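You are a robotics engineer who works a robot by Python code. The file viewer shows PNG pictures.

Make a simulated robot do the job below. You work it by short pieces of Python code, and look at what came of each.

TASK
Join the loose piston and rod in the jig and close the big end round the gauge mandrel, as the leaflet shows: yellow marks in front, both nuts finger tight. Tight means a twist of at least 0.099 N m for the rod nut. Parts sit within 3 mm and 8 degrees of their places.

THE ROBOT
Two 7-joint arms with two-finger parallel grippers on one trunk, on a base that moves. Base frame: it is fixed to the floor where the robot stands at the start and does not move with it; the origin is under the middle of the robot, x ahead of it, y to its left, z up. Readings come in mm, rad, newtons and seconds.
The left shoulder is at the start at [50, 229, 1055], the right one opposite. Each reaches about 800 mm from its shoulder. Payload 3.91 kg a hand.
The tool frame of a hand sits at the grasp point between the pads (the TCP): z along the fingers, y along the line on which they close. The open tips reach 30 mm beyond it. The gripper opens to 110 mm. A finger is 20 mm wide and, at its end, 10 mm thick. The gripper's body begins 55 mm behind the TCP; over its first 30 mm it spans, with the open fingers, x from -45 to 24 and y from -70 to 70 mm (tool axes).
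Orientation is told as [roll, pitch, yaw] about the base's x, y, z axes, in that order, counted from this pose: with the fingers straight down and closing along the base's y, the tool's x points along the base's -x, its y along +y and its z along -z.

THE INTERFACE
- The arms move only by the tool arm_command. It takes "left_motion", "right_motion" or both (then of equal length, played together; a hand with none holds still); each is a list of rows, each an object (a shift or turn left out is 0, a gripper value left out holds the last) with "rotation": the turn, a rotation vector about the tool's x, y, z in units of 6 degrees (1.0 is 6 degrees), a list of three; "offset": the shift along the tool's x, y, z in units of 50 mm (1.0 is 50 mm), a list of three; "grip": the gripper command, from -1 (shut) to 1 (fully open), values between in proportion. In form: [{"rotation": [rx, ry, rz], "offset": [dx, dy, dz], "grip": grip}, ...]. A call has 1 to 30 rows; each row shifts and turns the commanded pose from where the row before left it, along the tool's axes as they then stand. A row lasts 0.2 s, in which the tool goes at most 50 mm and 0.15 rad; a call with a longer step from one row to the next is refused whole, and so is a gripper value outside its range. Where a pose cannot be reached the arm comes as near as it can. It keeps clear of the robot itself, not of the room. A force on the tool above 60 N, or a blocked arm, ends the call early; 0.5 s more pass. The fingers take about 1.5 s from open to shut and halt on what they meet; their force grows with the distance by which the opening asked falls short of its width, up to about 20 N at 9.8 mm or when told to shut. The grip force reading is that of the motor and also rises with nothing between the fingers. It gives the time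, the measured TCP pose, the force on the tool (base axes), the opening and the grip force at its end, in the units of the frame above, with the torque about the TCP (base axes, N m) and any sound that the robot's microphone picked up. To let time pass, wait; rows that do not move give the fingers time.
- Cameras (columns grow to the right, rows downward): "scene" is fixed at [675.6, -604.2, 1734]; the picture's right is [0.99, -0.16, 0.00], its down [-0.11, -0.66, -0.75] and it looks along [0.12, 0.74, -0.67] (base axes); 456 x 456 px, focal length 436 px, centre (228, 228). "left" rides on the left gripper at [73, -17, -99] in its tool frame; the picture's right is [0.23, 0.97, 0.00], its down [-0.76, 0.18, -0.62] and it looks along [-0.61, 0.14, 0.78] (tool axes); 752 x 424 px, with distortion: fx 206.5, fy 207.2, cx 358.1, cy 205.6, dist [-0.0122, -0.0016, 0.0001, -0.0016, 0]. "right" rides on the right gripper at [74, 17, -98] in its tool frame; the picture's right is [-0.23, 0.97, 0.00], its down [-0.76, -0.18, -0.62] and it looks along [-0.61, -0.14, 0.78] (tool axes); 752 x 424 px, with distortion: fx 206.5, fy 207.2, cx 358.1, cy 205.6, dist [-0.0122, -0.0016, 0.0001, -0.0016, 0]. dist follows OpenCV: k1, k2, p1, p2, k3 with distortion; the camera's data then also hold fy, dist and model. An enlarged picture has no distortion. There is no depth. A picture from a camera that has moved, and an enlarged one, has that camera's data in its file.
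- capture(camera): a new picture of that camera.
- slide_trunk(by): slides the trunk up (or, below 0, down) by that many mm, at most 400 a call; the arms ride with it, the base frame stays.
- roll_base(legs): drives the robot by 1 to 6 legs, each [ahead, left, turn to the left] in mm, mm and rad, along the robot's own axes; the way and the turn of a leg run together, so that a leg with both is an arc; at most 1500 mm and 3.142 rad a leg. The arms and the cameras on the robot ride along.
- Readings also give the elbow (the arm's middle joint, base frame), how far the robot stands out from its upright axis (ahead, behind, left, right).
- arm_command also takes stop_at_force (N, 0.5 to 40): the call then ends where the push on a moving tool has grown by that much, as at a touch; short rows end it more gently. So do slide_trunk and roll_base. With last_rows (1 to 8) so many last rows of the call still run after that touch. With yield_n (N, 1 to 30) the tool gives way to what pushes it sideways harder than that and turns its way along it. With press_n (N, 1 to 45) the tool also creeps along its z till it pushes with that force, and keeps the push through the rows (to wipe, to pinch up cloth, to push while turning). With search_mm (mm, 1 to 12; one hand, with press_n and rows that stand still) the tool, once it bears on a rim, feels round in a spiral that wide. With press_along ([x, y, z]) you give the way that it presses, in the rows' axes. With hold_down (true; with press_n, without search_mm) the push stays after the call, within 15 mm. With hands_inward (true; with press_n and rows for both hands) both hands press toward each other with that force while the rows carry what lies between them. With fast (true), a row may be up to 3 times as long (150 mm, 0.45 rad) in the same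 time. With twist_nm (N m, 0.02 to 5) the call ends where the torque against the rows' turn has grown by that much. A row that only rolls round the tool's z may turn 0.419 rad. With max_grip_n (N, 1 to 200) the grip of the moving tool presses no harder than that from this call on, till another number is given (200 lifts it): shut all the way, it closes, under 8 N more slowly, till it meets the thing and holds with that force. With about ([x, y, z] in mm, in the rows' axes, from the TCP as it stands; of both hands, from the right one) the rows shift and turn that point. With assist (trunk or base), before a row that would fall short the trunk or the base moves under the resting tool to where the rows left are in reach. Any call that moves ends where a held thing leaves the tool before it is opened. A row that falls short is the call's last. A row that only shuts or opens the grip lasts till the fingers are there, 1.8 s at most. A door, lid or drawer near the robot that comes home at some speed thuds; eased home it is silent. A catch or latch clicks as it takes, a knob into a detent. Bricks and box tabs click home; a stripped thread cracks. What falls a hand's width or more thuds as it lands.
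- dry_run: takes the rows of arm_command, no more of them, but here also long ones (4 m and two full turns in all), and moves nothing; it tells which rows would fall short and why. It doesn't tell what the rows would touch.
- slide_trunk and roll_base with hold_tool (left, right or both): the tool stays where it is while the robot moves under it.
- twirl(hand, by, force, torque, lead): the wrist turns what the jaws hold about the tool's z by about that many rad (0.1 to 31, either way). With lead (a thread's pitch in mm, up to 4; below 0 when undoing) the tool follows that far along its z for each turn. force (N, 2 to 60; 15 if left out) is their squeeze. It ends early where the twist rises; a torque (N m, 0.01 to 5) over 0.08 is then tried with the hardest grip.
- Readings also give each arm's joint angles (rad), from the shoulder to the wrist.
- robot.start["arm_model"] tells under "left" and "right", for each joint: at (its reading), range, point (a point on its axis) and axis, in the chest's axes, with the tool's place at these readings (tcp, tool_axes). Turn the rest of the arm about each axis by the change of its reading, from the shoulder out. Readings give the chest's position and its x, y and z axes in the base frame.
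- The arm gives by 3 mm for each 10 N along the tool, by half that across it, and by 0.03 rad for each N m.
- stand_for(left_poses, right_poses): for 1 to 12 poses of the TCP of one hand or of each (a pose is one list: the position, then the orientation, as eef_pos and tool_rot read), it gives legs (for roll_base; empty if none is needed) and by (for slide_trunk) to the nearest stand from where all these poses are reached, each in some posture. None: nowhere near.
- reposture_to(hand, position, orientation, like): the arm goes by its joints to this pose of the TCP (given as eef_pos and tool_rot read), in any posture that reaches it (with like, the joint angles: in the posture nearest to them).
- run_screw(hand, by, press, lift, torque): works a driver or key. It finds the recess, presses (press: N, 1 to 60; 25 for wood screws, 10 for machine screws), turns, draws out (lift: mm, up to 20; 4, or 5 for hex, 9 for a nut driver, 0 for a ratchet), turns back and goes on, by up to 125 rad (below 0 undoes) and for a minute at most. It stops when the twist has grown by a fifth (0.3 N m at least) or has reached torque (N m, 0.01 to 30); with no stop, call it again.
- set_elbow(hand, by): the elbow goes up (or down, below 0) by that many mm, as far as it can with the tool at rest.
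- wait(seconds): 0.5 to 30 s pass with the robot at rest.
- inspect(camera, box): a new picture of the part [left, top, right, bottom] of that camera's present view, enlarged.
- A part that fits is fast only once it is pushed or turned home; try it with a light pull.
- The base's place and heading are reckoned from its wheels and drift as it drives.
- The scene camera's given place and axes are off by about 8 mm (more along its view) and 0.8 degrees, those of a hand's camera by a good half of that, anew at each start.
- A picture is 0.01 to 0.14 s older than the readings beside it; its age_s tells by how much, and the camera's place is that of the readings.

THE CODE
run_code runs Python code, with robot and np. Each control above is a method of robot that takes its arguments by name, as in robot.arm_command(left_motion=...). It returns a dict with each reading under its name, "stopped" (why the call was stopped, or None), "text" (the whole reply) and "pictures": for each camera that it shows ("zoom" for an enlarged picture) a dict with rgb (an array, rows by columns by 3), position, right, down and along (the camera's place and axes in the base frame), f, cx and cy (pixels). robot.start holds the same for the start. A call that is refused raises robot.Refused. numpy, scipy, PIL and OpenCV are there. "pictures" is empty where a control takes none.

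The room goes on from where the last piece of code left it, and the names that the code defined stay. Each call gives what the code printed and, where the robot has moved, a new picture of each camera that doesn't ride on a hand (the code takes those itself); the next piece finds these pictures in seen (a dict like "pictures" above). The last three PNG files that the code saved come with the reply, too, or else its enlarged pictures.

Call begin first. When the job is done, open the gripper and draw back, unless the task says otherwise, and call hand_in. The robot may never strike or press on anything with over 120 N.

Request:
begin()

```text
The code runs in /workdir/runs/start0.
time_s: 0.0
left_eef_pos: [380.3, 170.6, 1084.1]
left_tool_rot: [0.0, 0.0, 0.001]
left_wrist_force: [-0.6, -0.5, 0.7]
left_moment: [0.0, -0.01, -0.02]
left_finger_gap: 109.9
left_finger_force: 0.1
left_joint angles: [1.895, 0.726, -1.239, 1.847, -1.152, 2.011, -1.883]
left_elbow: [278.3, 416.2, 1138.3]
right_eef_pos: [527.5, -226.4, 1094.1]
right_tool_rot: [0.0, -0.001, 0.002]
right_wrist_force: [0.0, -0.4, -0.4]
right_moment: [0.01, 0.01, -0.01]
right_finger_gap: 109.7
right_finger_force: 0.0
right_joint angles: [1.93, 0.569, -1.408, 1.178, -1.41, 2.011, -2.471]
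right_elbow: [301.7, -376.6, 1153.1]
trunk travel left (down, up): [-275.0, 228.0]
robot x, y, heading: [-0.1, -1.5, -0.002]
stands out: [575.0, 295.0, 489.0, 446.0]
chest position: [-0.2, 0.4, 1055.5]
chest axes: [[1.0, 0.0, 0.0], [0.0, 1.0, 0.0], [0.0, 0.0, 1.0]]
at 0 s; pictures: scene
```

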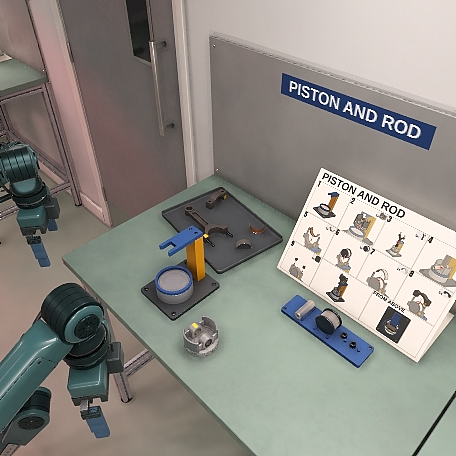

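```python
print(robot.start.keys())
print(robot.start['arm_model'])
from PIL import Image
def save(p,name):
    Image.fromarray(p['rgb']).save(name)
r=robot.inspect(camera='scene',box=[270,160,456,370]); print(r['text']); save(r['pictures']['zoom'],'a.png')
r=robot.inspect(camera='scene',box=[130,175,300,345]); save(r['pictures']['zoom'],'b.png')
r=robot.inspect(camera='scene',box=[170,280,390,380]); save(r['pictures']['zoom'],'c.png')
```

```text
dict_keys(['stopped', 'text', 'time_s', 'left_eef_pos', 'left_tool_rot', 'left_wrist_force', 'left_moment', 'left_finger_gap', 'left_finger_force', 'left_joint angles', 'left_elbow', 'right_eef_pos', 'right_tool_rot', 'right_wrist_force', 'right_moment', 'right_finger_gap', 'right_finger_force', 'right_joint angles', 'right_elbow', 'trunk travel left (down, up)', 'robot x, y, heading', 'stands out', 'chest position', 'chest axes', 'pictures', 'arm_model'])
{'left': {'at': [1.89525, 0.72623, -1.23849, 1.84586, -1.15262, 2.00992, -1.88391], 'range': [[-1.15192, 2.96706], [-0.40143, 2.56563], [-2.56563, 2.56563], [0.03491, 2.51327], [-2.86234, 2.86234], [-2.00713, 2.00713], [-3.00197, 3.00197]], 'point': [[50.0, 164.6, 0.0], [50.0, 229.0, 0.0], [115.9, 290.8, 22.2], [279.5, 420.7, 84.1], [322.7, 347.0, 132.3], [379.8, 171.5, 219.0], [379.8, 171.5, 164.0]], 'axis': [[0.0, -1.0, 0.0], [-0.3187, 0.0, 0.9478], [-0.7087, -0.664, -0.2383], [0.5066, -0.2439, -0.8269], [-0.28, 0.8606, -0.4254], [0.9509, 0.3095, 0.0002], [-0.0003, 0.0002, 1.0]], 'slides': [False, False, False, False, False, False, False], 'tcp': [379.9, 171.4, 29.0], 'tool_axes': [[-1.0, -0.0016, -0.0003], [-0.0016, 1.0, -0.0002], [0.0003, -0.0002, -1.0]]}, 'right': {'at': [1.93033, 0.56898, -1.40918, 1.17775, -1.41058, 2.00992, -2.47191], 'range': [[-1.15192, 2.96706], [-0.40143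, 2.56563], [-2.56563, 2.56563], [0.03491, 2.51327], [-2.86234, 2.86234], [-2.00713, 2.00713], [-3.00197, 3.00197]], 'point': [[50.0, -164.6, 0.0], [50.0, -229.0, 0.0], [123.3, -279.1, 27.6], [303.3, -379.4, 98.6], [382.6, -341.8, 142.4], [527.3, -227.1, 229.1], [527.4, -227.1, 174.1]], 'axis': [[0.0, -1.0, 0.0], [0.3518, 0.0, -0.9361], [0.7886, -0.5387, 0.2964], [-0.4284, -0.1356, 0.8934], [0.7095, 0.5618, 0.4254], [-0.6208, 0.784, -0.0001], [0.0003, 0.0001, -1.0]], 'slides': [False, False, False, False, False, False, False], 'tcp': [527.4, -227.1, 39.1], 'tool_axes': [[-1.0, 0.0, -0.0003], [0.0, 1.0, 0.0001], [0.0003, 0.0001, -1.0]]}}
2.17 times; it has an f, cx and cy of its own
at 0 s; pictures: a.png, b.png, c.png
```

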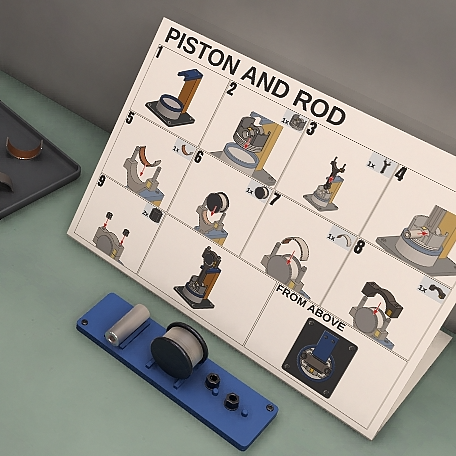

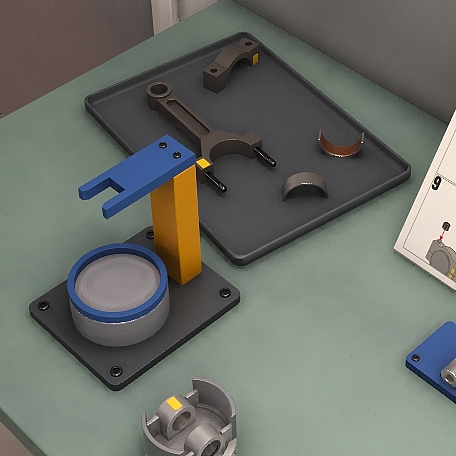

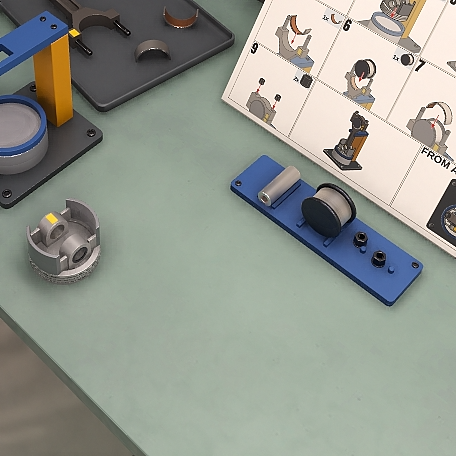

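```python
def zoom(cam,box,name,scale=2):
    r=robot.inspect(camera=cam,box=box); p=r['pictures']['zoom']
    im=Image.fromarray(p['rgb'])
    if scale!=1: im=im.resize((int(im.width*scale),int(im.height*scale)),Image.LANCZOS)
    im.save(name); return p
zoom('scene',[305,180,381,256],'a.png')
zoom('scene',[375,215,456,296],'b.png')
zoom('scene',[283,215,361,293],'c.png')
```

```text
at 0 s; pictures: a.png, b.png, c.png
```

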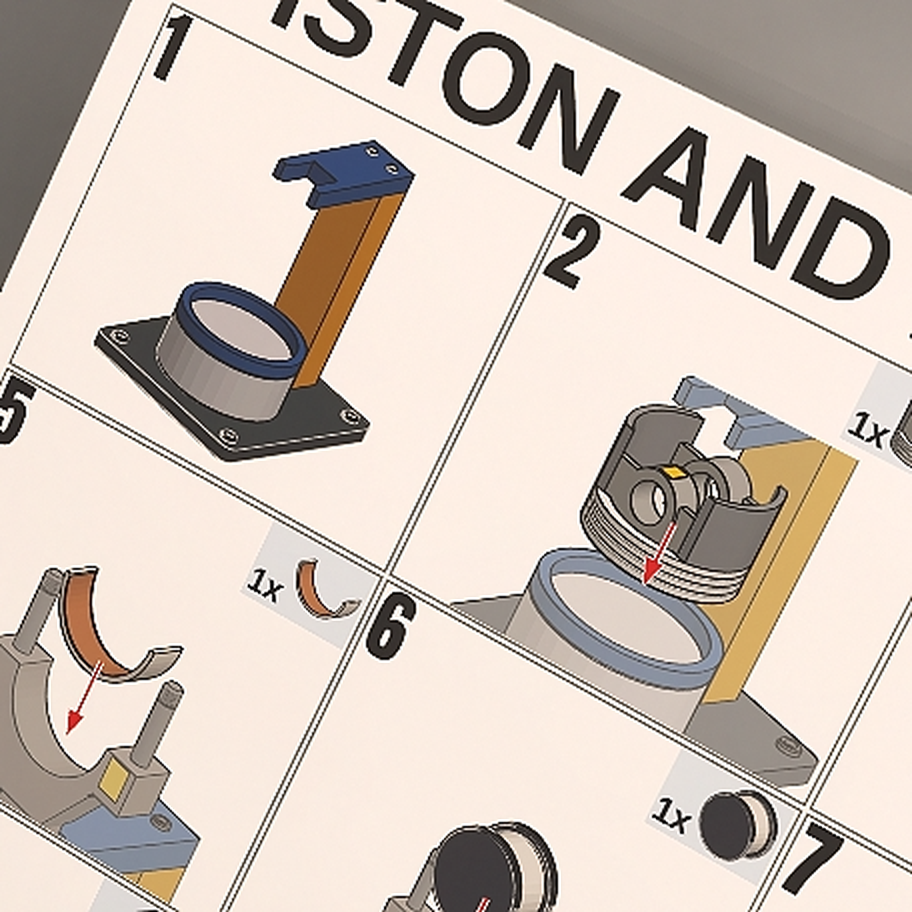

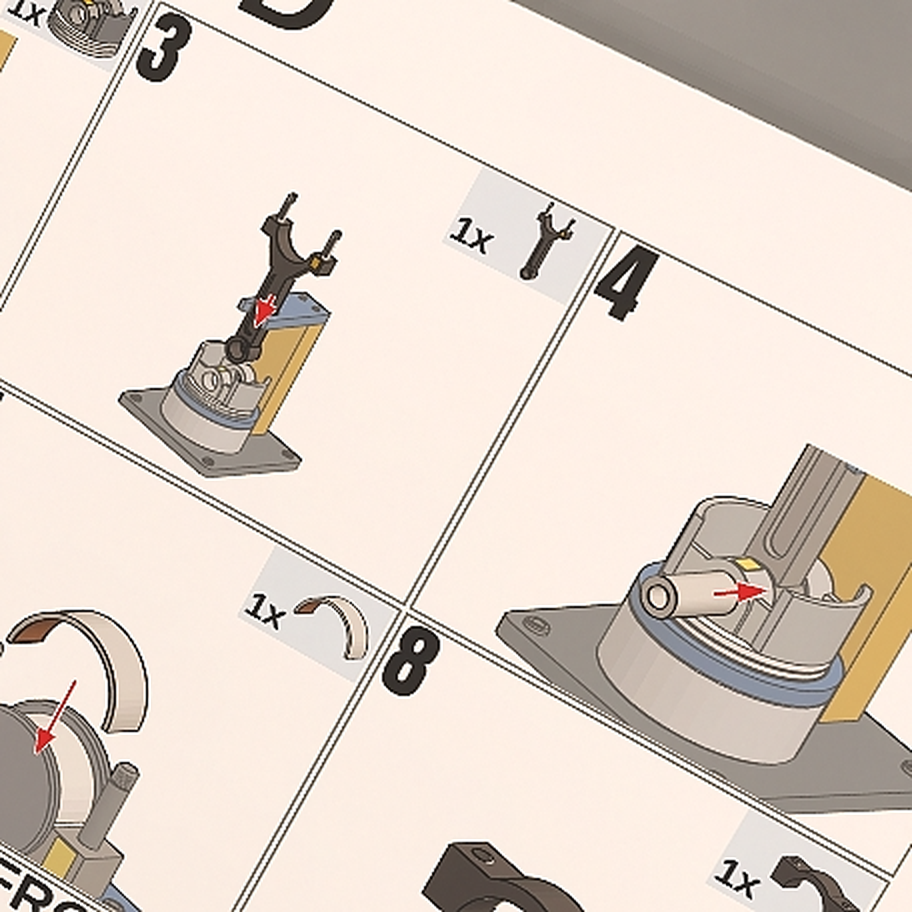

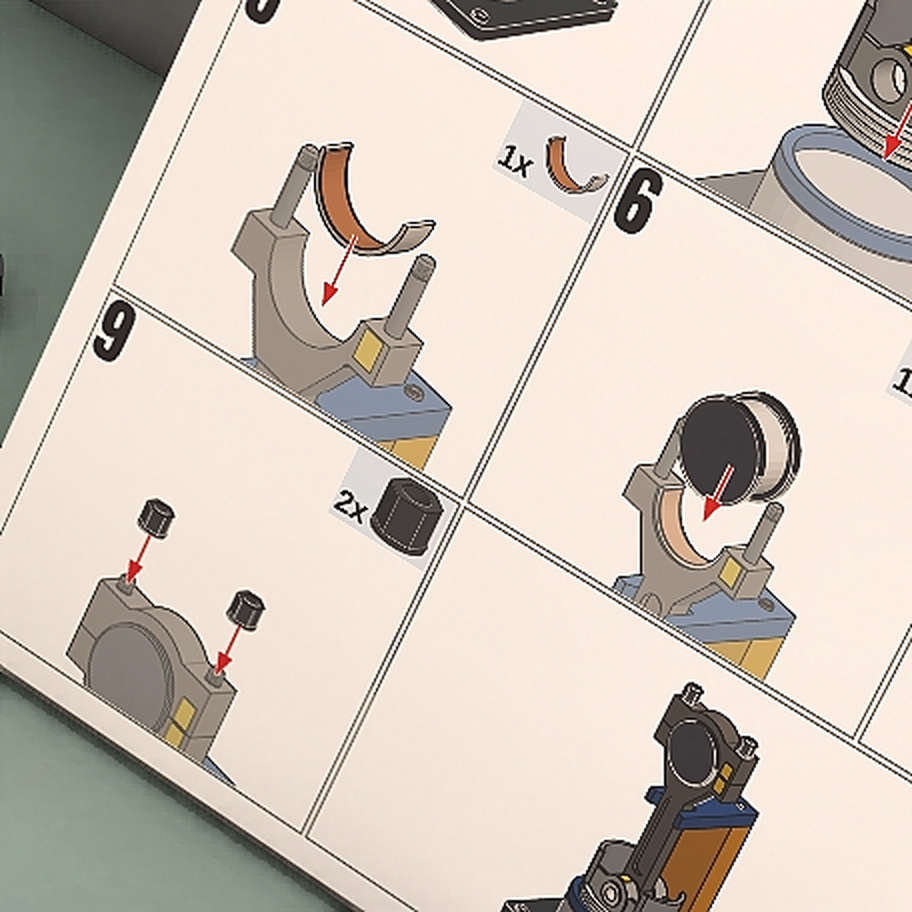

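```python
zoom('scene',[358,250,440,332],'a.png')
zoom('scene',[360,280,436,356],'b.png')
zoom('scene',[300,245,376,321],'c.png')
```

```text
at 0 s; pictures: a.png, b.png, c.png
```

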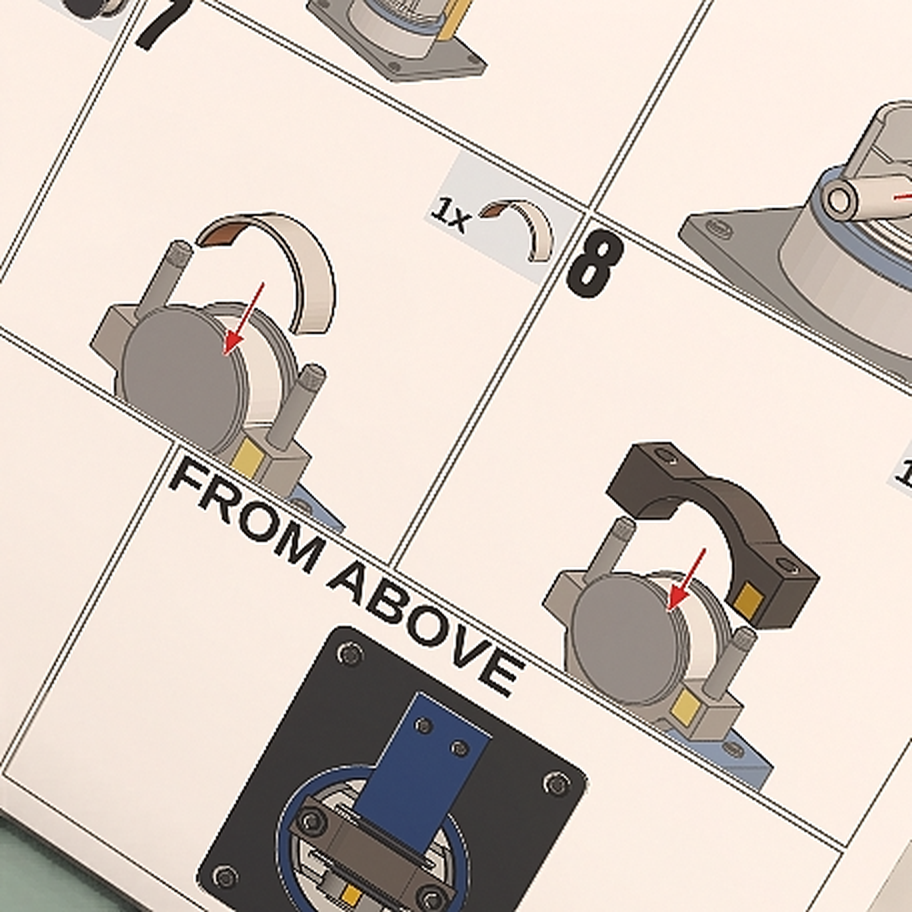

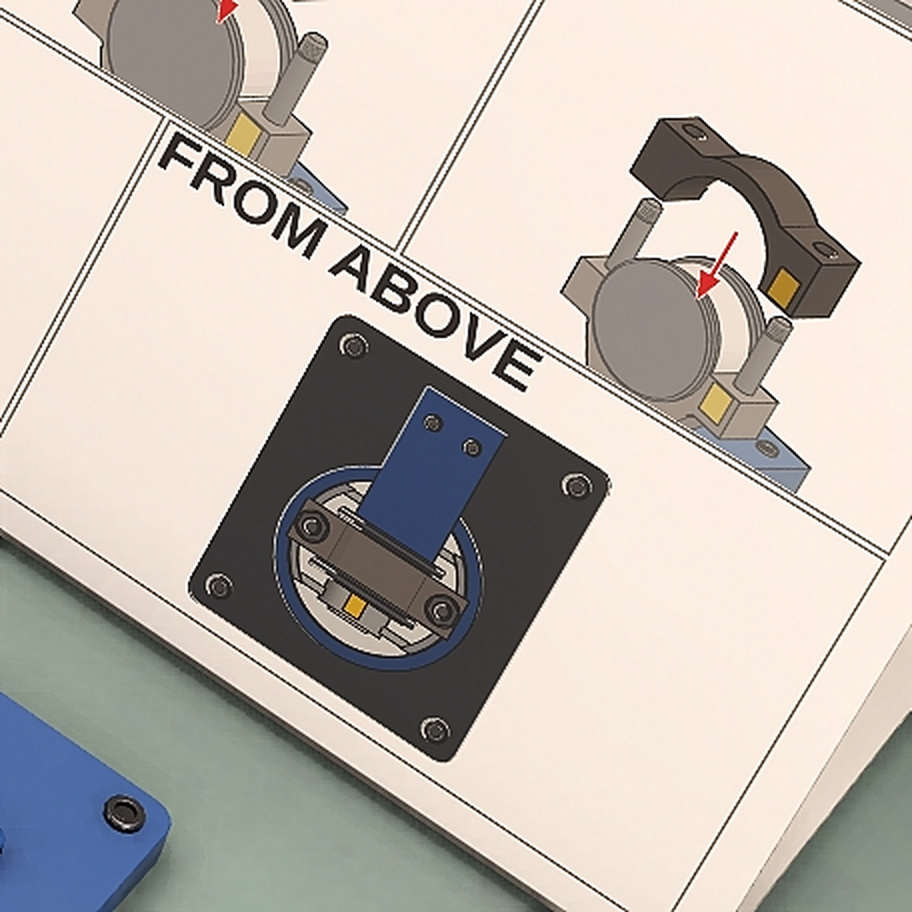

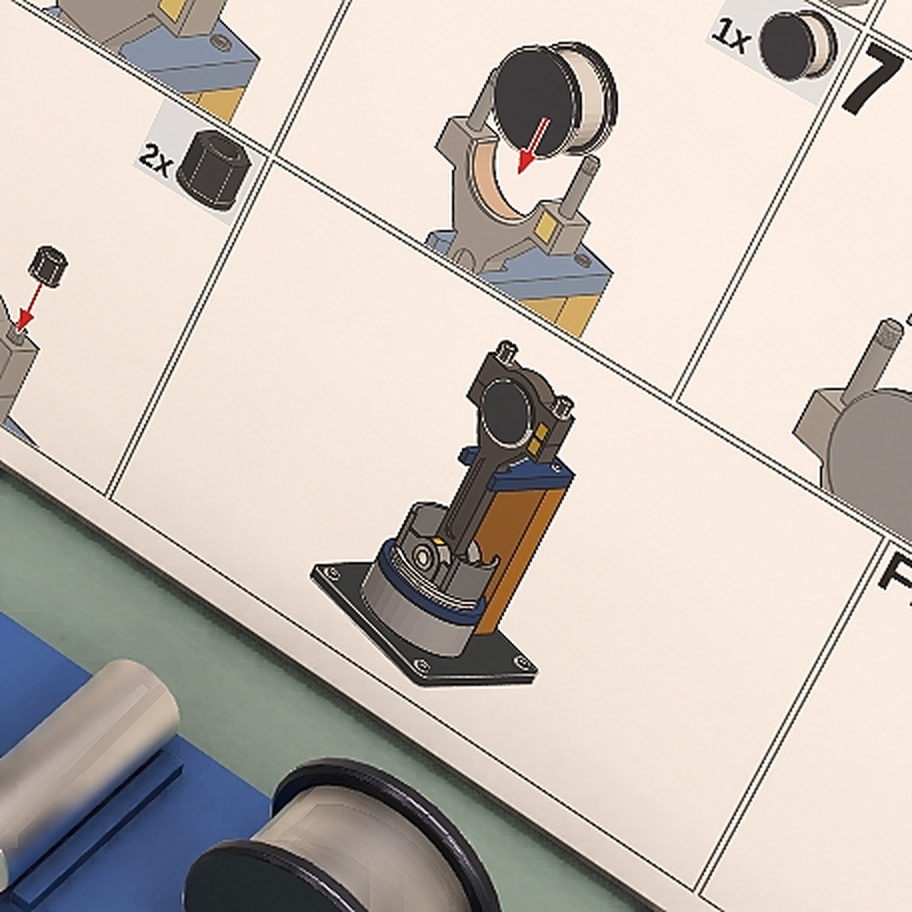

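```python
zoom('scene',[172,182,272,272],'a.png')
zoom('scene',[135,220,235,325],'b.png')
zoom('scene',[280,288,380,374],'c.png')
print(robot.start['pictures']['scene'].keys())
print({k:v for k,v in robot.start['pictures']['scene'].items() if k!='rgb'})
```

```text
dict_keys(['position', 'right', 'down', 'along', 'f', 'cx', 'cy', 'age_s', 'rgb'])
{'position': array([ 675.6, -604.2, 1734. ]), 'right': array([ 0.9863, -0.1648,  0.    ]), 'down': array([-0.1098, -0.6572, -0.7457]), 'along': array([ 0.1229,  0.7355, -0.6663]), 'f': 436.1, 'cx': 228.0, 'cy': 228.0, 'age_s': 0.056}
at 0 s; pictures: a.png, b.png, c.png
```

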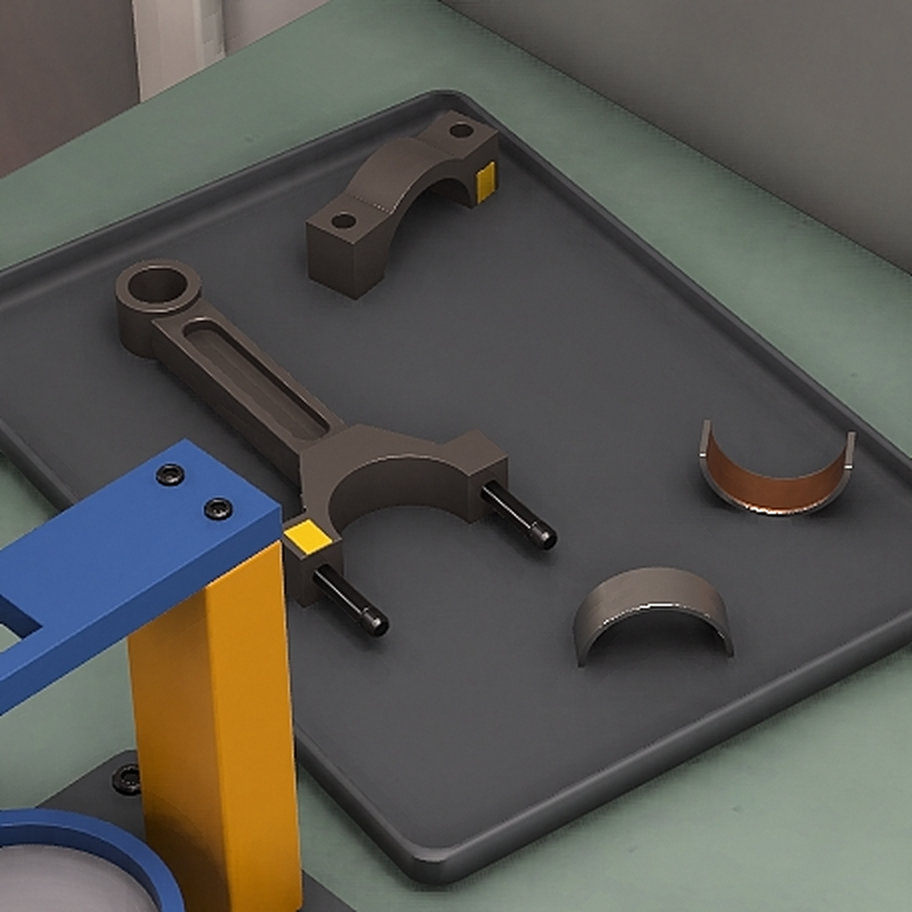

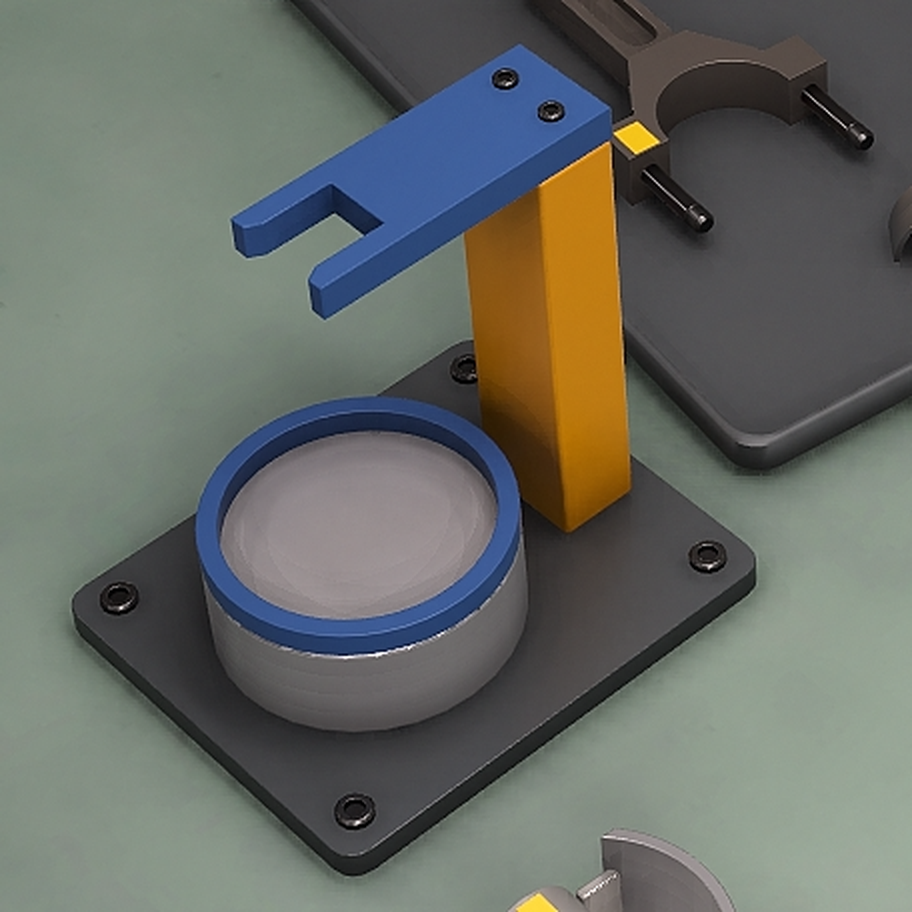

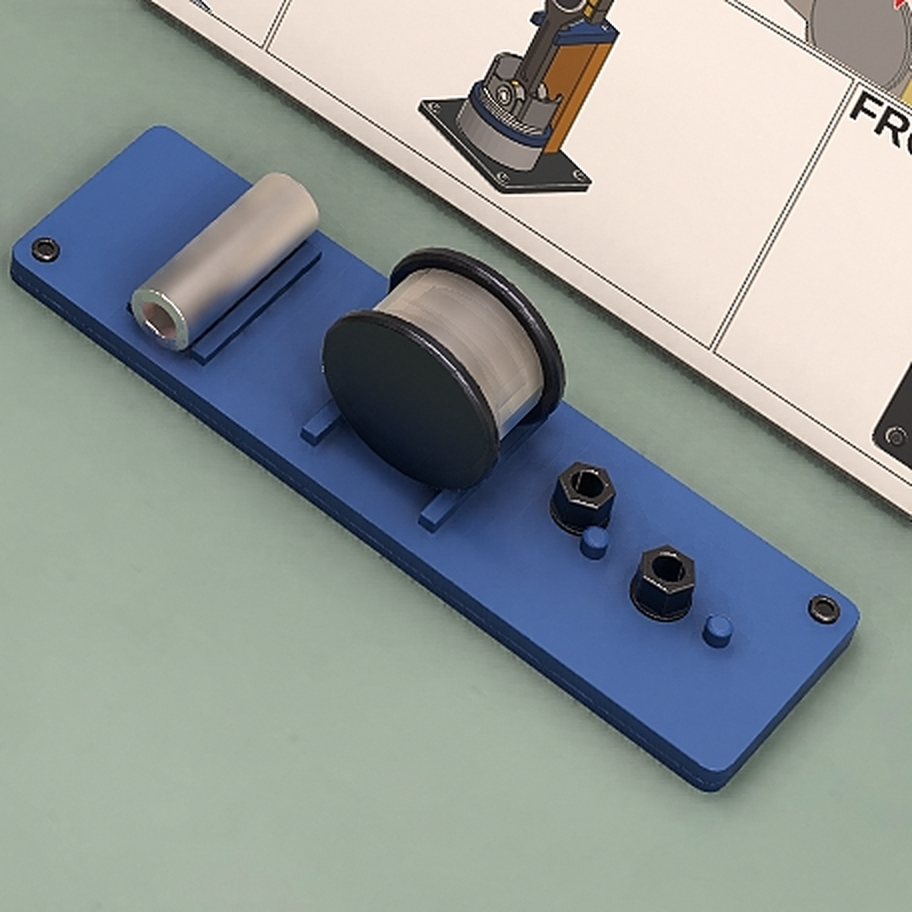

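```python
zoom('scene',[165,300,241,376],'a.png')
r=robot.capture(camera='left'); pl=r['pictures']['left']; save(pl,'b.png'); print(r['text'],{k:v for k,v in pl.items() if k!='rgb'})
r=robot.capture(camera='right'); pr=r['pictures']['right']; save(pr,'c.png'); print({k:v for k,v in pr.items() if k!='rgb'})
```

```text
taken {'position': array([ 306.5,  153.3, 1183.6]), 'right': array([-2.300e-01,  9.732e-01, -2.000e-04]), 'down': array([0.7613, 0.1801, 0.6229]), 'along': array([ 0.6062,  0.143 , -0.7823]), 'f': 206.5, 'cx': 358.1, 'cy': 205.6, 'fy': 207.2, 'dist': array([-0.0122, -0.0016,  0.0001, -0.0016,  0.    ]), 'model': 'radial', 'age_s': 0.033}
{'position': array([ 454.3, -211.6, 1191.1]), 'right': array([2.263e-01, 9.740e-01, 4.000e-04]), 'down': array([ 0.7615, -0.1773,  0.6234]), 'along': array([ 0.6073, -0.1408, -0.7819]), 'f': 206.5, 'cx': 358.1, 'cy': 205.6, 'fy': 207.2, 'dist': array([-0.0122, -0.0016,  0.0001, -0.0016,  0.    ]), 'model': 'radial', 'age_s': 0.028}
at 0 s; pictures: a.png, b.png, c.png
```

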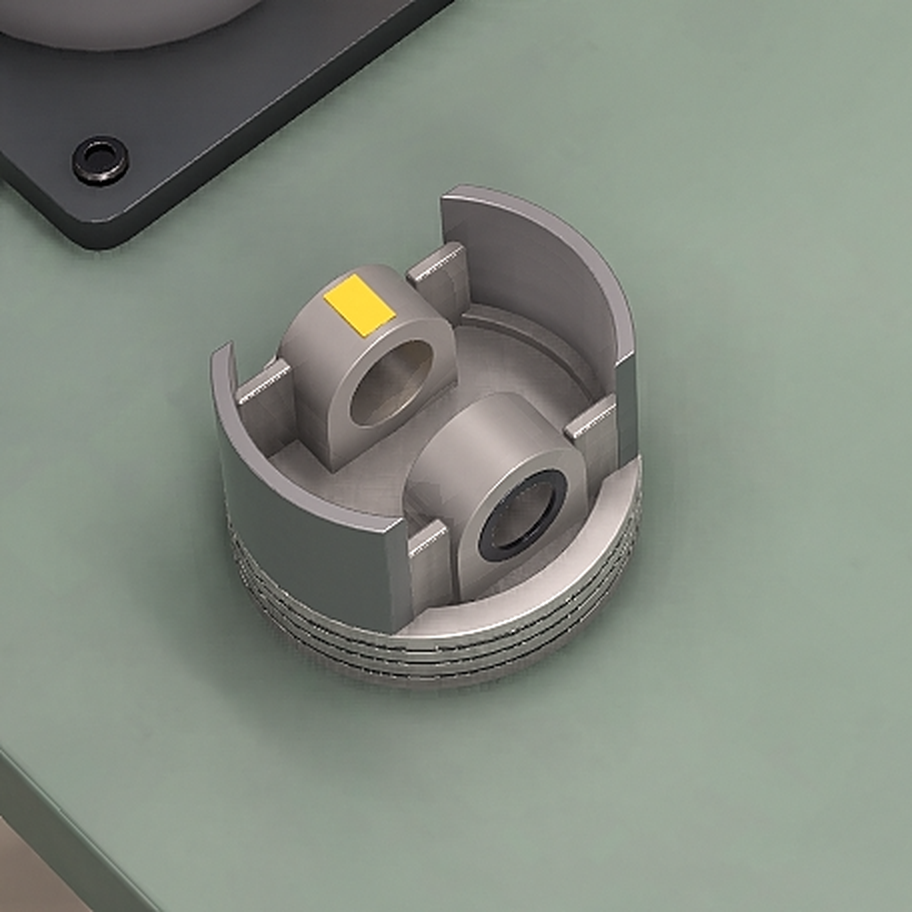

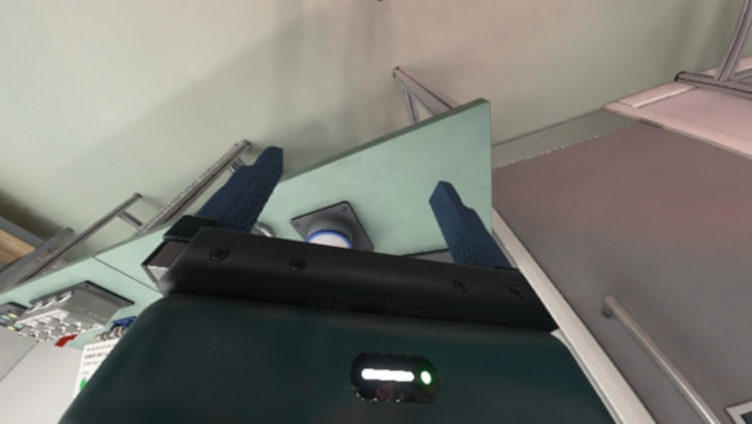

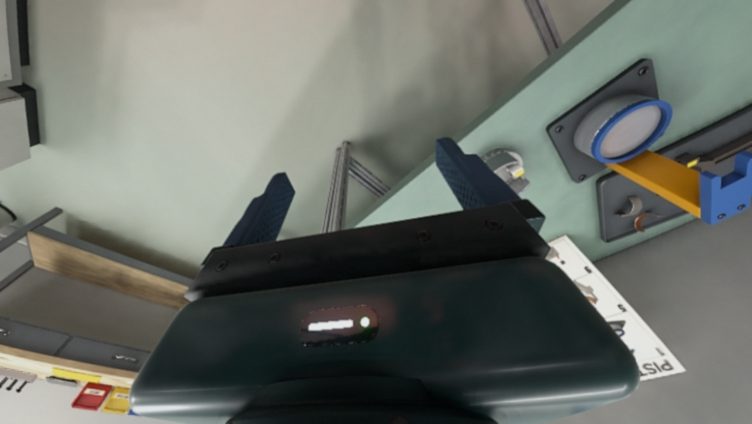

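```python
import cv2
from scipy.spatial.transform import Rotation as Rot
np.set_printoptions(precision=2,suppress=True,linewidth=150)
def ray(p,u,v):
    if 'dist' in p and p.get('dist') is not None:
        K=np.array([[p['f'],0,p['cx']],[0,p.get('fy',p['f']),p['cy']],[0,0,1]])
        x,y=cv2.undistortPoints(np.array([[[u,v]]],float),K,np.array(p['dist'],float))[0,0]
    else:
        x=(u-p['cx'])/p['f']; y=(v-p['cy'])/p.get('fy',p['f'])
    d=np.array(p['along'])+x*np.array(p['right'])+y*np.array(p['down'])
    return np.array(p['position'],float),d/np.linalg.norm(d)
def onz(p,u,v,z):
    o,d=ray(p,u,v); return o+d*(z-o[2])/d[2]
def tri(rays):
    A=np.zeros((3,3));b=np.zeros(3)
    for o,d in rays:
        M=np.eye(3)-np.outer(d,d);A+=M;b+=M@o
    X=np.linalg.solve(A,b)
    return X,[round(float(np.linalg.norm(np.cross(X-o,d))),2) for o,d in rays]
def proj(p,X):
    X=np.atleast_2d(X)-np.array(p['position'])
    z=X@p['along'];x=X@p['right']/z;y=X@p['down']/z
    if p.get('dist') is not None:
        k1,k2,p1,p2,k3=p['dist'];r2=x*x+y*y
        f=1+k1*r2+k2*r2*r2
        x,y=x*f+2*p1*x*y+p2*(r2+2*x*x),y*f+p1*(r2+2*y*y)+2*p2*x*y
    return np.stack([p['cx']+p['f']*x,p['cy']+p.get('fy',p['f'])*y],1)
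def zoom(cam,box,name,scale=2):
    r=robot.inspect(camera=cam,box=[int(b) for b in box]); p=dict(r['pictures']['zoom'])
    im=Image.fromarray(p['rgb'])
    if scale!=1:
        im=im.resize((int(im.width*scale),int(im.height*scale)),Image.LANCZOS)
        p['rgb']=np.array(im); p['f']*=scale; p['cx']*=scale; p['cy']*=scale
        if 'fy' in p: p['fy']*=scale
    if name: im.save(name)
    return p
sj=zoom('scene',[135,220,235,325],None)
zr=zoom('right',[520,40,752,260],'a.png',1.5)
print({k:v for k,v in zr.items() if k!='rgb'},zr['rgb'].shape)
print({k:v for k,v in sj.items() if k!='rgb'},sj['rgb'].shape)
```

```text
{'position': array([ 454.3, -211.6, 1191.1]), 'right': array([0.23, 0.97, 0.  ]), 'down': array([ 0.76, -0.18,  0.62]), 'along': array([ 0.61, -0.14, -0.78]), 'f': 522.75, 'cx': -107.39999999999999, 'cy': 479.25, 'age_s': 0.028} (631, 1128, 3)
{'position': array([ 675.6, -604.2, 1734. ]), 'right': array([ 0.99, -0.16,  0.  ]), 'down': array([-0.11, -0.66, -0.75]), 'along': array([ 0.12,  0.74, -0.67]), 'f': 3788.0, 'cx': 829.4, 'cy': 69.4, 'age_s': 0.056} (912, 912, 3)
at 0 s; pictures: a.png
```

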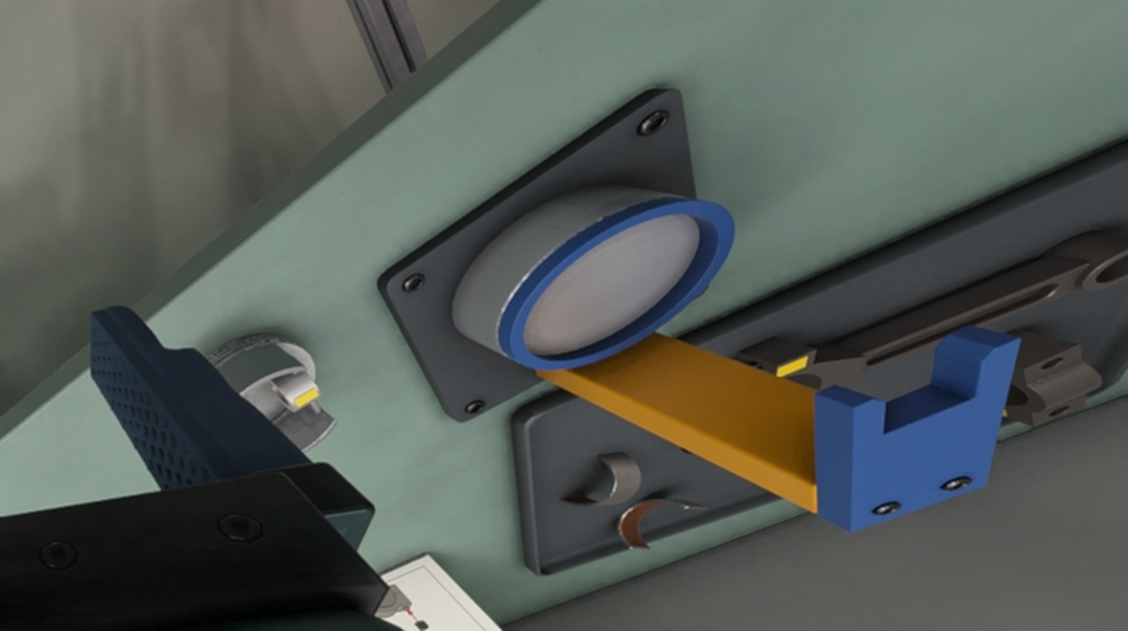

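```python
for a,b in [((119,597),(653,122)),((354,810),(412,283)),((707,556),(475,406)),((505,77),(957,483)),((551,110),(886,509))]:
    print(tri([ray(sj,*a),ray(zr,*b)]))
```

```text
(array([581.04, 198.85, 827.66]), [7.33, 7.33])
(array([649.84, 103.46, 826.02]), [4.68, 4.68])
(array([765.74, 182.77, 829.56]), [6.23, 6.23])
(array([ 714.25,  224.56, 1001.63]), [6.42, 6.42])
(array([ 726.22,  207.64, 1001.87]), [6.08, 6.08])
at 0 s; pictures: none, as the robot has not moved
```

```python
S=robot.start['pictures']['scene']
for n,(u,v,z) in dict(edge1=(63,258,818),edge2=(260,456,818),backleft=(215,175,818),piston=(201,343,830),nest=(174,280,870),rodsmall=(189,213,840),rodbig=(216,237,840),cap=(216,201,840),shellU=(257,234,825),shellD=(244,250,830),pin=(305,316,840),mand=(328,327,850),nut1=(344,341,835),nut2=(353,349,835),leafL=(277,268,818),leafR=(418,362,818),wall=(290,215,818),wall2=(456,320,818)).items():
    print(n,onz(S,u,v,z))
```

```text
edge1 [346.49 356.53 818.  ]
edge2 [ 795.17 -274.79  818.  ]
backleft [845.61 701.02 818.  ]
piston [710.05  -4.57 830.  ]
nest [661.5  170.94 870.  ]
rodsmall [729.29 474.27 840.  ]
rodbig [798.21 348.53 840.  ]
cap [823.45 521.31 840.  ]
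shellU [926.82 357.12 825.  ]
shellD [872.79 290.02 830.  ]
pin [976.48  23.84 840.  ]
mand [1018.52  -23.9   850.  ]
nut1 [1048.79  -58.88  835.  ]
nut2 [1061.82  -83.34  835.  ]
leafL [954.44 214.56 818.  ]
leafR [1206.39 -131.83  818.  ]
wall [1054.47  436.37  818.  ]
wall2 [1360.02  -36.22  818.  ]
at 0 s; pictures: none, as the robot has not moved
```

```python
import time
R0=np.diag([-1.,1,-1])
def rpy2R(r): return Rot.from_euler('xyz',r).as_matrix()@R0
def R2rpy(R): return Rot.from_matrix(R@R0).as_euler('xyz')
ST=dict(robot.start)
def upd(r):
    for k,v in r.items():
        if k!='pictures': ST[k]=v
    return r
def pose(h): return np.array(ST[h+'_eef_pos'],float),rpy2R(ST[h+'_tool_rot'])
AM=robot.start['arm_model']
def fk(h,q,full=False):
    m=AM[h];T=np.eye(4);pts=[]
    for i in range(7):
        a=np.array(m['axis'][i]);a=a/np.linalg.norm(a);p=np.array(m['point'][i])
        pts.append(T[:3,:3]@p+T[:3,3])
        Ri=Rot.from_rotvec(a*(q[i]-m['at'][i])).as_matrix()
        Ti=np.eye(4);Ti[:3,:3]=Ri;Ti[:3,3]=p-Ri@p
        T=T@Ti
    P=T[:3,:3]@np.array(m['tcp'])+T[:3,3];R=T[:3,:3]@np.array(m['tool_axes']).T
    return (P,R,pts) if full else (P,R)
for h in ['left','right']:
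    P,R,pts=fk(h,ST[h+'_joint angles'],True);print(P,R,[round(np.linalg.norm(pts[i]-pts[j])) for i,j in[(1,3),(3,5),(1,5)]])
    print(np.linalg.norm(fk(h,[1.9,.5,-1.4,0.035,0,0,0],True)[2][5]-pts[1]))
TH=0.618
def Wb(u,v,z): return np.array([u*np.cos(TH)-v*np.sin(TH),u*np.sin(TH)+v*np.cos(TH),z])
print(robot.stand_for(left_poses=[list(Wb(973,-52,860))+[0,0,TH],list(Wb(962,-246,850))+[0,0,TH]]))
```

```text
[379.53 171.46  28.66] [[-1. -0. -0.]
 [-0.  1.  0.]
 [ 0.  0. -1.]] [311, 301, 400]
610.5247612217856
[ 527.13 -226.98   39.24] [[-1.  0. -0.]
 [ 0.  1.  0.]
 [ 0.  0. -1.]] [311, 301, 529]
610.6210118958439
{'stopped': None, 'text': 'legs: [[300.0, 0.0, 0.0], [0.0, 0.0, -0.524]]\nby: 0.0', 'legs': [[300.0, 0.0, 0.0], [0.0, 0.0, -0.524]], 'by': 0.0, 'pictures': {}}
at 0 s; pictures: scene
```

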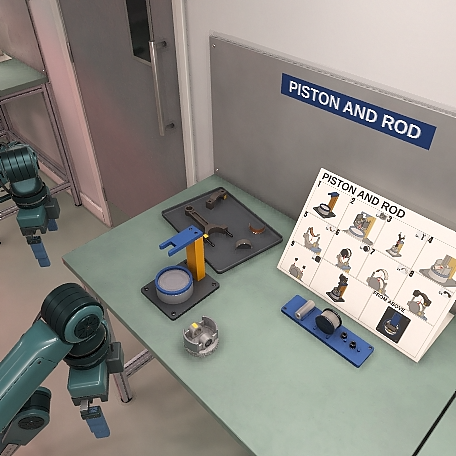

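```python
from scipy.spatial.transform import Slerp
def rows_path(P0,Ra,way,step=25,rstep=0.09,grip=None):
    rows=[];P=np.array(P0,float);R=Ra.copy()
    for (P1,R1) in way:
        P1=np.array(P1,float)
        if R1 is None: R1=R.copy()
        rv=Rot.from_matrix(R.T@R1).as_rotvec()
        n=int(max(1,np.ceil(np.linalg.norm(P1-P)/step),np.ceil(np.linalg.norm(rv)/rstep)))
        dP=(P1-P)/n;dR=Rot.from_rotvec(rv/n).as_matrix()
        for i in range(n):
            row={'offset':[float(x) for x in R.T@dP/50],'rotation':[float(x) for x in rv/n/np.radians(6)]}
            if grip is not None: row['grip']=grip
            rows.append(row);R=R@dR;P=P+dP
    return rows
def brief(h,r=None):
    P,R=pose(h)
    print(h,'P',P,'rpy',np.round(ST[h+'_tool_rot'],3).tolist(),'F',ST[h+'_wrist_force'],'M',ST[h+'_moment'],'gap',ST[h+'_finger_gap'],'gf',ST[h+'_finger_force'],'t',ST['time_s'],'STOP:'+str(r['stopped']) if r and r['stopped'] else '')
    if r:
        known=('time_s','left_','right_','trunk travel','robot x','stands out','chest ')
        ex=[l for l in r['text'].split('\n') if not l.startswith(known)]
        if ex: print('   |',' / '.join(ex))
def cmd(h,rows,quiet=False,**kw):
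    r=None
    for i in range(0,len(rows),30):
        r=upd(robot.arm_command(**{h+'_motion':rows[i:i+30]},**kw))
        if r['stopped']: break
    if not quiet or r['stopped']: brief(h,r)
    return r
def move(h,P1,R1=None,step=25,rstep=0.09,grip=None,quiet=False,**kw):
    P,R=pose(h)
    if P1 is None: P1=P
    return cmd(h,rows_path(P,R,[(P1,R1)],step,rstep,grip),quiet,**kw)
def path(h,way,step=25,rstep=0.09,grip=None,quiet=False,**kw):
    P,R=pose(h)
    return cmd(h,rows_path(P,R,way,step,rstep,grip),quiet,**kw)
def dry(h,way,step=50,rstep=0.15):
    P,R=pose(h)
    rows=rows_path(P,R,way,step,rstep)
    if len(rows)>30: rows=rows_path(P,R,way,200,0.5)
    r=robot.dry_run(**{h+'_motion':rows});print(r['text']);return r
def cap(h,name=None,scale=1.5):
    p=dict(robot.capture(camera=h)['pictures'][h])
    if name:
        im=Image.fromarray(p['rgb']);im.resize((int(im.width*scale),int(im.height*scale)),Image.LANCZOS).save(name)
    return p
P,R=pose('right')
dry('right',[([400,-226,1094],rpy2R([0,0.5,0]))])
dry('right',[([400,-226,1094],rpy2R([0,0,1.2]))])
dry('left',[([380,170,1084],rpy2R([0,0,-1.5]))])
dry('left',[([330,170,950],rpy2R([0,0.5,0]))])
```

```text
every row is in reach
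right hand would fall short: row 6, 7, 8 (row 6: joint 6, 7 at its end (1 is at the shoulder); short by 9.0 mm and 0.105 rad; another posture of the arm reaches the last pose; with assist the robot looks for a place from which the rows are in reach)
left hand would fall short: row 9, 10, 11 (row 9: joint 6, 7 at its end (1 is at the shoulder); short by 1.0 mm and 0.105 rad; another posture of the arm reaches the last pose; with assist the robot looks for a place from which the rows are in reach)
every row is in reach
at 0 s; pictures: scene
```

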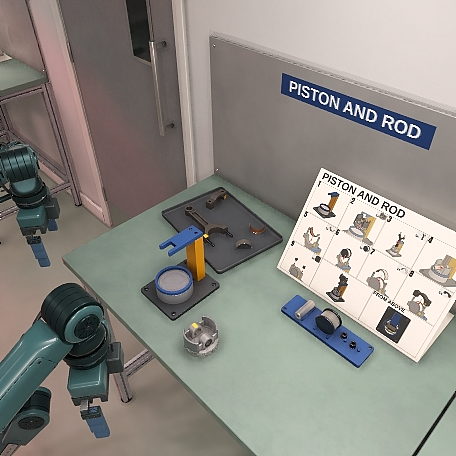

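```python
move('right',[380,-226,1060],rpy2R([0,0.75,0]))
pr=cap('right','a.png')
print(ST['right_joint angles'],ST['stands out'],ST['chest position'])
```

```text
right P [ 378.9 -228.  1059.8] rpy [0.004, 0.75, 0.003] F [0.4, 0.2, 0.2] M [-0.01, 0.01, -0.01] gap 109.7 gf 0.1 t 2.3 
   | right joints allow a turn about the tool's z of: [5.585, -0.349]
[2.377, 0.536, -2.389, 1.468, -0.435, 2.009, -2.513] [566.0, 295.0, 488.0, 450.0] [-0.3, 0.3, 1055.8]
at 2 s; pictures: scene, a.png
```

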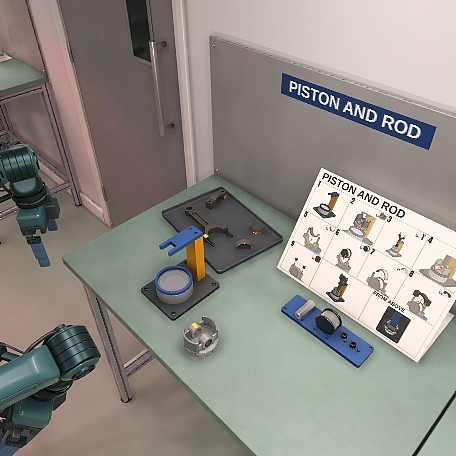

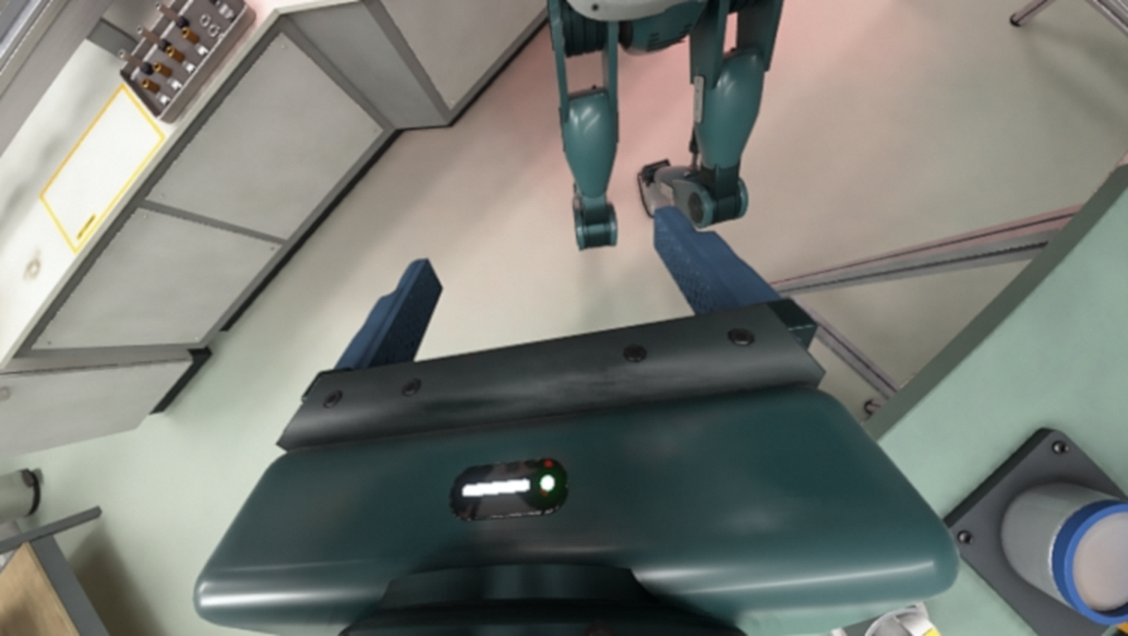

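```python
move('right',[400,-200,1100],rpy2R([0,-0.2,0]))
move('left',[400,200,1100],rpy2R([0,-0.2,0]))
t=Wb(130,-330,0);print(t)
c,s=np.cos(TH),np.sin(TH)
r=upd(robot.roll_base(legs=[[0,0,TH],[0,-330,0],[130,0,0]]));print(r['text'])
```

```text
right P [ 400.3 -199.1 1100.7] rpy [-0.005, -0.202, 0.001] F [0.3, -0.4, 0.2] M [0.03, -0.01, -0.01] gap 109.7 gf 0.0 t 5.0 
   | right joints allow a turn about the tool's z of: [5.411, -0.873]
left P [ 398.5  200.3 1099. ] rpy [-0.006, -0.201, 0.003] F [0.3, 0.4, -0.3] M [0.02, 0.0, -0.01] gap 109.9 gf 0.1 t 5.9 
   | left joints allow a turn about the tool's z of: [0.873, -5.411]
[ 297.16 -193.64    0.  ]
time_s: 12.2
left_eef_pos: [505.1, 203.4, 1099.3]
left_tool_rot: [-0.005, -0.199, 0.611]
left_wrist_force: [-0.3, -0.9, 0.2]
left_moment: [0.01, 0.02, -0.02]
left_finger_gap: 109.9
left_finger_force: 0.1
left_joint angles: [2.087, 0.845, -1.417, 1.89, -1.234, 1.864, -2.026]
left_elbow: [236.1, 315.2, 1167.5]
right_eef_pos: [734.9, -124.0, 1099.1]
right_tool_rot: [-0.006, -0.2, 0.612]
right_wrist_force: [0.1, -0.8, -0.1]
right_moment: [0.05, 0.0, -0.02]
right_finger_gap: 109.7
right_finger_force: 0.1
right_joint angles: [2.608, 0.768, -2.077, 1.885, -0.993, 1.531, -2.194]
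right_elbow: [685.6, -440.0, 1252.2]
trunk travel left (down, up): [-274.0, 229.0]
robot x, y, heading: [291.0, -193.5, 0.605]
stands out: [433.0, 295.0, 512.0, 503.0]
chest position: [292.3, -189.2, 1054.0]
chest axes: [[0.8204, 0.5718, -0.0003], [-0.5718, 0.8204, 0.0], [0.0002, 0.0002, 1.0]]
at 12 s; pictures: scene
```

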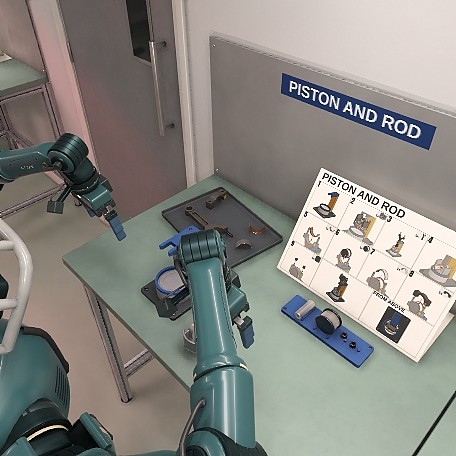

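```python
pl=cap('left','a.png');pr=cap('right','b.png')
```

```text
at 12 s; pictures: a.png, b.png
```

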